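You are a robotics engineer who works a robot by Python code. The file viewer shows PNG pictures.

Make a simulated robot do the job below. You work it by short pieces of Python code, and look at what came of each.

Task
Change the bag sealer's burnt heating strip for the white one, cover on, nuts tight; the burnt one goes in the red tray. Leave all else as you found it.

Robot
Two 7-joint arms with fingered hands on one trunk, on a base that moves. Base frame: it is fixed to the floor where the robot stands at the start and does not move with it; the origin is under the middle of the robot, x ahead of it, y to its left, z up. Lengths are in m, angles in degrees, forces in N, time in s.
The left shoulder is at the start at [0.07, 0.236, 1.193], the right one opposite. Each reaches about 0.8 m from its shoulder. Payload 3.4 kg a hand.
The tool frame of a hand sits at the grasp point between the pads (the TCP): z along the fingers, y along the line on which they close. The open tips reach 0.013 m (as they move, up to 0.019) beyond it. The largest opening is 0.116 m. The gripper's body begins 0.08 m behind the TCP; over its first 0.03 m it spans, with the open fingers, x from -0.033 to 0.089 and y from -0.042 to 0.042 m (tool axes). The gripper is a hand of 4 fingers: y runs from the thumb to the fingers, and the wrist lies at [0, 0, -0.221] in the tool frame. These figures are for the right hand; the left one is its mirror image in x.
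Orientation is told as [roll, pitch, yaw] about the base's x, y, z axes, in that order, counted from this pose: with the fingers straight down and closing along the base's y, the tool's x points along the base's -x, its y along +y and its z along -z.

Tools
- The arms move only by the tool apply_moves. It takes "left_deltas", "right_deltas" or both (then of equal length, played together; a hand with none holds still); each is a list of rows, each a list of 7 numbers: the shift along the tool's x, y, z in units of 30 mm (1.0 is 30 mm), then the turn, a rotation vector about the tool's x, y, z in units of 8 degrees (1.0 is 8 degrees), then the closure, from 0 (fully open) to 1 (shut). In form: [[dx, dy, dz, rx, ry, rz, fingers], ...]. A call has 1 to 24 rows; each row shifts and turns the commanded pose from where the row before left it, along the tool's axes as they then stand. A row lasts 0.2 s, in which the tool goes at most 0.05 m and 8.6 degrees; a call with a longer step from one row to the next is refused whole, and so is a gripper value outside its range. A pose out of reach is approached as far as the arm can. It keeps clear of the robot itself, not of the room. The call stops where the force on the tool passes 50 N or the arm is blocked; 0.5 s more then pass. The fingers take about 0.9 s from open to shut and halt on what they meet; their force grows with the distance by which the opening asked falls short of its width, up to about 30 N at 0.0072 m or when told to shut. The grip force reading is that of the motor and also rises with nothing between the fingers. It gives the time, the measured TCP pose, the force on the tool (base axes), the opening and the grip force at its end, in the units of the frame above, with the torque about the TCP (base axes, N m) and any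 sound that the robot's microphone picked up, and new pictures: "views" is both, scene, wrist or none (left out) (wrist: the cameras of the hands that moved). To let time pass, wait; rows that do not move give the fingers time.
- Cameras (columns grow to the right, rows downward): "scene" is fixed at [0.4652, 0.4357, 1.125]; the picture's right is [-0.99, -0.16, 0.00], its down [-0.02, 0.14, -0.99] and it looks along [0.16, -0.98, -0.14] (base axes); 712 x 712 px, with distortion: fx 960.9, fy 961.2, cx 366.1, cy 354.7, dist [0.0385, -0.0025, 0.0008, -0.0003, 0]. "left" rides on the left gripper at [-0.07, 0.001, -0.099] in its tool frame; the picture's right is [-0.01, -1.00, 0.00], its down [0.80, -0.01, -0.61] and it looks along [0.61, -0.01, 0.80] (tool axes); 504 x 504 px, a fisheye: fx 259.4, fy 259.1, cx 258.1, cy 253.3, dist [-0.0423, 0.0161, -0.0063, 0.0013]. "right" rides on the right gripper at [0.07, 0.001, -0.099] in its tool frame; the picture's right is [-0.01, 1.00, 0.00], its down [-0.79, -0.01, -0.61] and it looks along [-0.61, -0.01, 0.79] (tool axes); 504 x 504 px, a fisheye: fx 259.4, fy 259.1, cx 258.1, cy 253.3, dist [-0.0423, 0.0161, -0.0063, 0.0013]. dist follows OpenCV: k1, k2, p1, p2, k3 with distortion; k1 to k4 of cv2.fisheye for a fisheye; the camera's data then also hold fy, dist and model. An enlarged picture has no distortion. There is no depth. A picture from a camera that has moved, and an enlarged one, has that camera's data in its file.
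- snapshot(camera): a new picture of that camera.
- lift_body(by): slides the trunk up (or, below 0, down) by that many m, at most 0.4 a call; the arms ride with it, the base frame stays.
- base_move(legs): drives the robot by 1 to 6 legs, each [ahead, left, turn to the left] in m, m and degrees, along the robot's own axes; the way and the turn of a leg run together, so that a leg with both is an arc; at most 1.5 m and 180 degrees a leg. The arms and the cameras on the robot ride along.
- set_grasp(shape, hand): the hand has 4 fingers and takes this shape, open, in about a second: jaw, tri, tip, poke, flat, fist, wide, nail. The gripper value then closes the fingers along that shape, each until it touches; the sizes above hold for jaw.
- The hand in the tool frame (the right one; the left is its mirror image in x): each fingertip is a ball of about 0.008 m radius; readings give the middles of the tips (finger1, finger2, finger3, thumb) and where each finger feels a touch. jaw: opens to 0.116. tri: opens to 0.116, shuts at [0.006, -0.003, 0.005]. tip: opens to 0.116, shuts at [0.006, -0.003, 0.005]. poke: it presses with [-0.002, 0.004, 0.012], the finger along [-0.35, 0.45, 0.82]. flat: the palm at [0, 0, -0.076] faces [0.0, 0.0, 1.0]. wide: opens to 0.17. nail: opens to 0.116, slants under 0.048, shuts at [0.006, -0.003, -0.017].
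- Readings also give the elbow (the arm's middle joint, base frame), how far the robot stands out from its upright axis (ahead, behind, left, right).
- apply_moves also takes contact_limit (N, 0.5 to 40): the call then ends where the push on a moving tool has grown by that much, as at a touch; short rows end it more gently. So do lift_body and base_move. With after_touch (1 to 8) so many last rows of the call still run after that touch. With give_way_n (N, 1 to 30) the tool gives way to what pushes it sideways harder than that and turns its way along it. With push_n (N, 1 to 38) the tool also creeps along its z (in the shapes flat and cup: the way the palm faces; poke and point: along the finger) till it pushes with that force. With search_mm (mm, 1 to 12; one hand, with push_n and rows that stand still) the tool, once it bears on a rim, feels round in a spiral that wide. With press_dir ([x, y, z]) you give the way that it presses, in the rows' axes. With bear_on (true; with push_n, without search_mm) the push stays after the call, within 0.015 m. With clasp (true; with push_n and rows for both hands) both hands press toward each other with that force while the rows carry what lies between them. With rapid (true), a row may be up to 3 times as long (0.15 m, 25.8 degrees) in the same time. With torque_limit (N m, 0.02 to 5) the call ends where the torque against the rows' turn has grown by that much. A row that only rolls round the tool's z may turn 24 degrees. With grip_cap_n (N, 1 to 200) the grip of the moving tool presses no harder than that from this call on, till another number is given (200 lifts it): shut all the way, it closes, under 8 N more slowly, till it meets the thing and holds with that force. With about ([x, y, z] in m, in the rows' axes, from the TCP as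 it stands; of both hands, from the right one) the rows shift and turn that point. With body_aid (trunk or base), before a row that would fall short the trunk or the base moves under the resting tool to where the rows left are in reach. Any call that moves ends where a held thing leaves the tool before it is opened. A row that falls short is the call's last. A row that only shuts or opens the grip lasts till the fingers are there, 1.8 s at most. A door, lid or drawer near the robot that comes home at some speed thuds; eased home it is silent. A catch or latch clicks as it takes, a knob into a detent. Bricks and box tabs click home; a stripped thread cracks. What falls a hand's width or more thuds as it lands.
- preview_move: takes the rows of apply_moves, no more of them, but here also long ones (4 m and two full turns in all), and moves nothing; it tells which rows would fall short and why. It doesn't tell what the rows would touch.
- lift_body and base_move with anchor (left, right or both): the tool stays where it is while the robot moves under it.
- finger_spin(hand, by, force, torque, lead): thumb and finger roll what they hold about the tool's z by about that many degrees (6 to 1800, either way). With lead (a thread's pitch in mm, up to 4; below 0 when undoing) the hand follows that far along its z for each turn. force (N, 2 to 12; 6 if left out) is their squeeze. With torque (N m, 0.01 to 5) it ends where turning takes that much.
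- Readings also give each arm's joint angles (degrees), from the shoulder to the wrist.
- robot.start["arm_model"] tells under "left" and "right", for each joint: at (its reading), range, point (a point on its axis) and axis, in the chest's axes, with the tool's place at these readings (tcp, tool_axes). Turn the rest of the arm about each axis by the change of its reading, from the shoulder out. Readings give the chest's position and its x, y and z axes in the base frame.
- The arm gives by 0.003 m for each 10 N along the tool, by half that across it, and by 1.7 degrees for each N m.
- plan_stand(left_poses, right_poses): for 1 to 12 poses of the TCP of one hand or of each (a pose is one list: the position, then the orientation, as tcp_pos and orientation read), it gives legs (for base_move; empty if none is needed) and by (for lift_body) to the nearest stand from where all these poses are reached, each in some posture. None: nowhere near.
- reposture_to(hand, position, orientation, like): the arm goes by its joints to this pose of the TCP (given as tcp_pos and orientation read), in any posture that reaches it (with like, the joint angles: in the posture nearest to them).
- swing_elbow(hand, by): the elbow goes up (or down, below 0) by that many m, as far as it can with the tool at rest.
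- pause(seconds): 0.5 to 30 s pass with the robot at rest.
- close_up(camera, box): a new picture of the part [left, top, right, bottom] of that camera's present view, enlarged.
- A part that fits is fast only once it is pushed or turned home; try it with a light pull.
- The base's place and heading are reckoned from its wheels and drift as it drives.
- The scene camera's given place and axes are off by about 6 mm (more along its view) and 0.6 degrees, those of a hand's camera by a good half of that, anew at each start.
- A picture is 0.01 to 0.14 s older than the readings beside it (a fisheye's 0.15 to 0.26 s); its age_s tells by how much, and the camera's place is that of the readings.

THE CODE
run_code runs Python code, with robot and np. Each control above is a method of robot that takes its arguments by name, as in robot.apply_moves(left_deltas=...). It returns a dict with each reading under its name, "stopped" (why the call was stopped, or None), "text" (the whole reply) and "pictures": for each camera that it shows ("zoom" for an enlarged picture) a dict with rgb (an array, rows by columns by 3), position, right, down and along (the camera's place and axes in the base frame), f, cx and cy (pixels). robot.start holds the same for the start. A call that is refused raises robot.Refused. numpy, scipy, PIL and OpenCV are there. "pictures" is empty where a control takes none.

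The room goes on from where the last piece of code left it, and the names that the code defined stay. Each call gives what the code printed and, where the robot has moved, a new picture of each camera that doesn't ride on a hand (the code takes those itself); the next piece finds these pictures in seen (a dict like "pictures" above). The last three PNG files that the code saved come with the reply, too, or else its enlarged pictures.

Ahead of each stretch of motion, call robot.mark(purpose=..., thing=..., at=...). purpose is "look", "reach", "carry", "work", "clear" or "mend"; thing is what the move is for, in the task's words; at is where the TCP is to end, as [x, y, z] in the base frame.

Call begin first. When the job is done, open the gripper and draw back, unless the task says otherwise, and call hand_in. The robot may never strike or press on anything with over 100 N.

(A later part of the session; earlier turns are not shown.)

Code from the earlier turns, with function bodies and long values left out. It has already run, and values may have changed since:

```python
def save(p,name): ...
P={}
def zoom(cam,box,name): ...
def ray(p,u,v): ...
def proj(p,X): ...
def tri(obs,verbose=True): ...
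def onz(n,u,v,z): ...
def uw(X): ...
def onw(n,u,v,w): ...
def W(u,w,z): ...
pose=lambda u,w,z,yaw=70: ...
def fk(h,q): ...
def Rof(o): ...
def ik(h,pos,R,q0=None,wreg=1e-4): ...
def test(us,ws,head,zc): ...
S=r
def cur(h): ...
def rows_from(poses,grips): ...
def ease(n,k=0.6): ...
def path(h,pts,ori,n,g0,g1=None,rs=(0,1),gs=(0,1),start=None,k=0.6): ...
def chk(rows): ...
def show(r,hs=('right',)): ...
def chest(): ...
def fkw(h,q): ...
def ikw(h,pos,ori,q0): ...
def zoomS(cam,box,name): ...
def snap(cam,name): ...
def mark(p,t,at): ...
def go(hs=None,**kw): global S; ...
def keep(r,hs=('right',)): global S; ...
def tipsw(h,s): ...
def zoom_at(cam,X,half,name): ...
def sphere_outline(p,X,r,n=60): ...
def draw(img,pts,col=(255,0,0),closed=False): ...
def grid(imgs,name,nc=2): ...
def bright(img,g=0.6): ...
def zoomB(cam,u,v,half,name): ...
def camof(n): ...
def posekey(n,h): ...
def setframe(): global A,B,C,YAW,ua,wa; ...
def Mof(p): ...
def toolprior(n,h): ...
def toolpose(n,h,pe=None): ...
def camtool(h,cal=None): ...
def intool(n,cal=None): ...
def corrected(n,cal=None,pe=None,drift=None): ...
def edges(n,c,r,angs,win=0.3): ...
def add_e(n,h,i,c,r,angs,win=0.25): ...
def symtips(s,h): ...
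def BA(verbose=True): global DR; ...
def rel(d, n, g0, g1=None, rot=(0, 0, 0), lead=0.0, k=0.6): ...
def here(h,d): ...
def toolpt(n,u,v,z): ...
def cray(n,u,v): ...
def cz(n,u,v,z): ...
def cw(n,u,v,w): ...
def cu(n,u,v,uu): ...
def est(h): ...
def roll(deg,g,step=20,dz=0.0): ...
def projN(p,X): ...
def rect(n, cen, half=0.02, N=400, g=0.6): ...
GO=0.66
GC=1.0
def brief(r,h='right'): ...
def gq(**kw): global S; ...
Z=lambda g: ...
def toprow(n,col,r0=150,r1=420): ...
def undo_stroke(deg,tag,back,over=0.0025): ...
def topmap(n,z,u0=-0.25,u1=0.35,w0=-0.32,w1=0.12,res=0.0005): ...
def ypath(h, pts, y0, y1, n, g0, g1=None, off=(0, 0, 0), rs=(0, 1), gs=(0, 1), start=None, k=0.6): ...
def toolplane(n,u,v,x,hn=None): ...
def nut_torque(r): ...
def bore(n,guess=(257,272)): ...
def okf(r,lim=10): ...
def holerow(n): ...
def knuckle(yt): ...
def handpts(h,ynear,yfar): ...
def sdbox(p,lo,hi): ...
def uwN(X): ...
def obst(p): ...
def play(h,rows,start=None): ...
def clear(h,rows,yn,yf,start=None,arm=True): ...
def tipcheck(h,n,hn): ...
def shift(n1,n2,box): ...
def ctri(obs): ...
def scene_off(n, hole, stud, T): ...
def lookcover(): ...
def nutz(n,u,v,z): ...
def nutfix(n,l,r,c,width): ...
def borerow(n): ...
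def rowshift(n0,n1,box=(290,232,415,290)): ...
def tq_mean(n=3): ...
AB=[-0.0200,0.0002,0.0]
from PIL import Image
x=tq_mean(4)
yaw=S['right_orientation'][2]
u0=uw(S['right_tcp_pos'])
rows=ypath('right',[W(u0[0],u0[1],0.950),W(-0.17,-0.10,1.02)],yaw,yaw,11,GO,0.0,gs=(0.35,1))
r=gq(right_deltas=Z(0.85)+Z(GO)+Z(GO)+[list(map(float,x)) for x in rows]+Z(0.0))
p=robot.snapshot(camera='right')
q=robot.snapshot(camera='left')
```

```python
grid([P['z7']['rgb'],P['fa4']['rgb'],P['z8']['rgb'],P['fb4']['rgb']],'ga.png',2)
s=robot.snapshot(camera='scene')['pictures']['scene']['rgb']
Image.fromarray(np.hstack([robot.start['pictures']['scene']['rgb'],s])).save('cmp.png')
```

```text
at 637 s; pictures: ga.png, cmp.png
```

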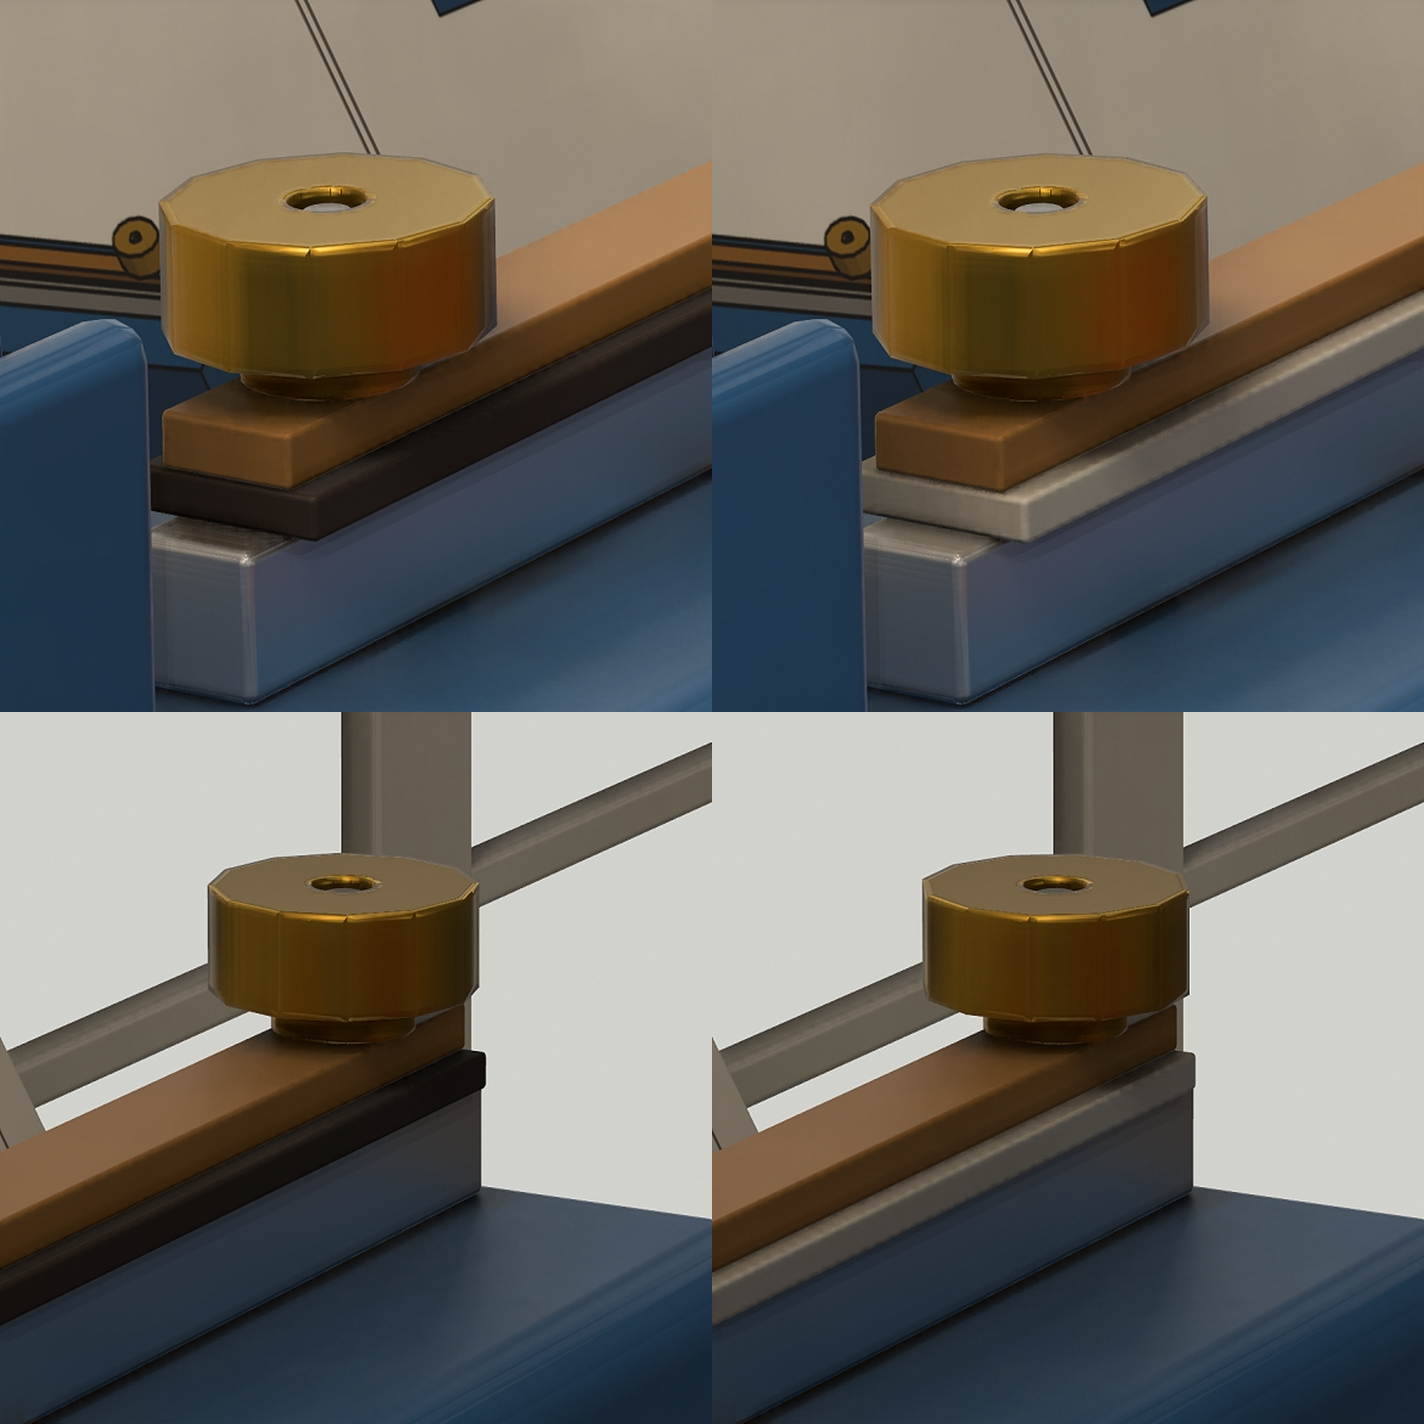

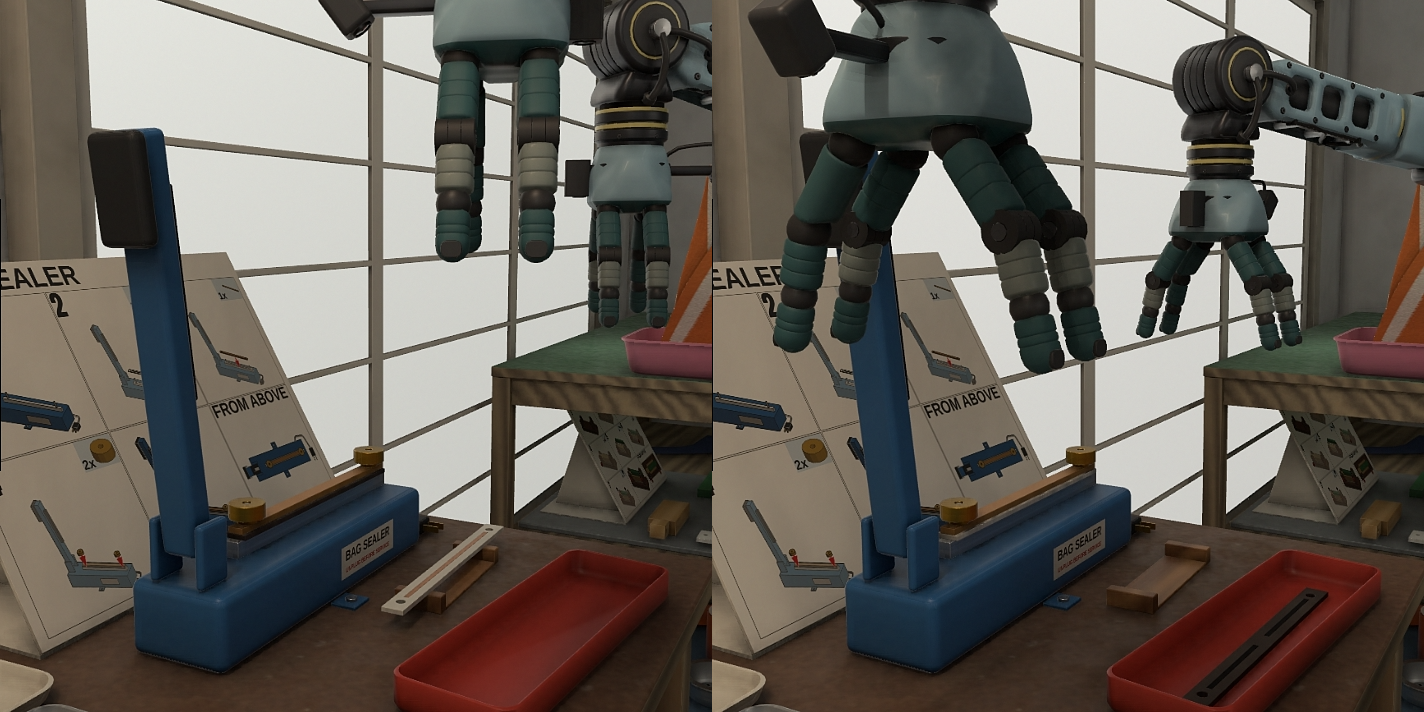

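Request:
hand_in()

```text
Handed in.
```

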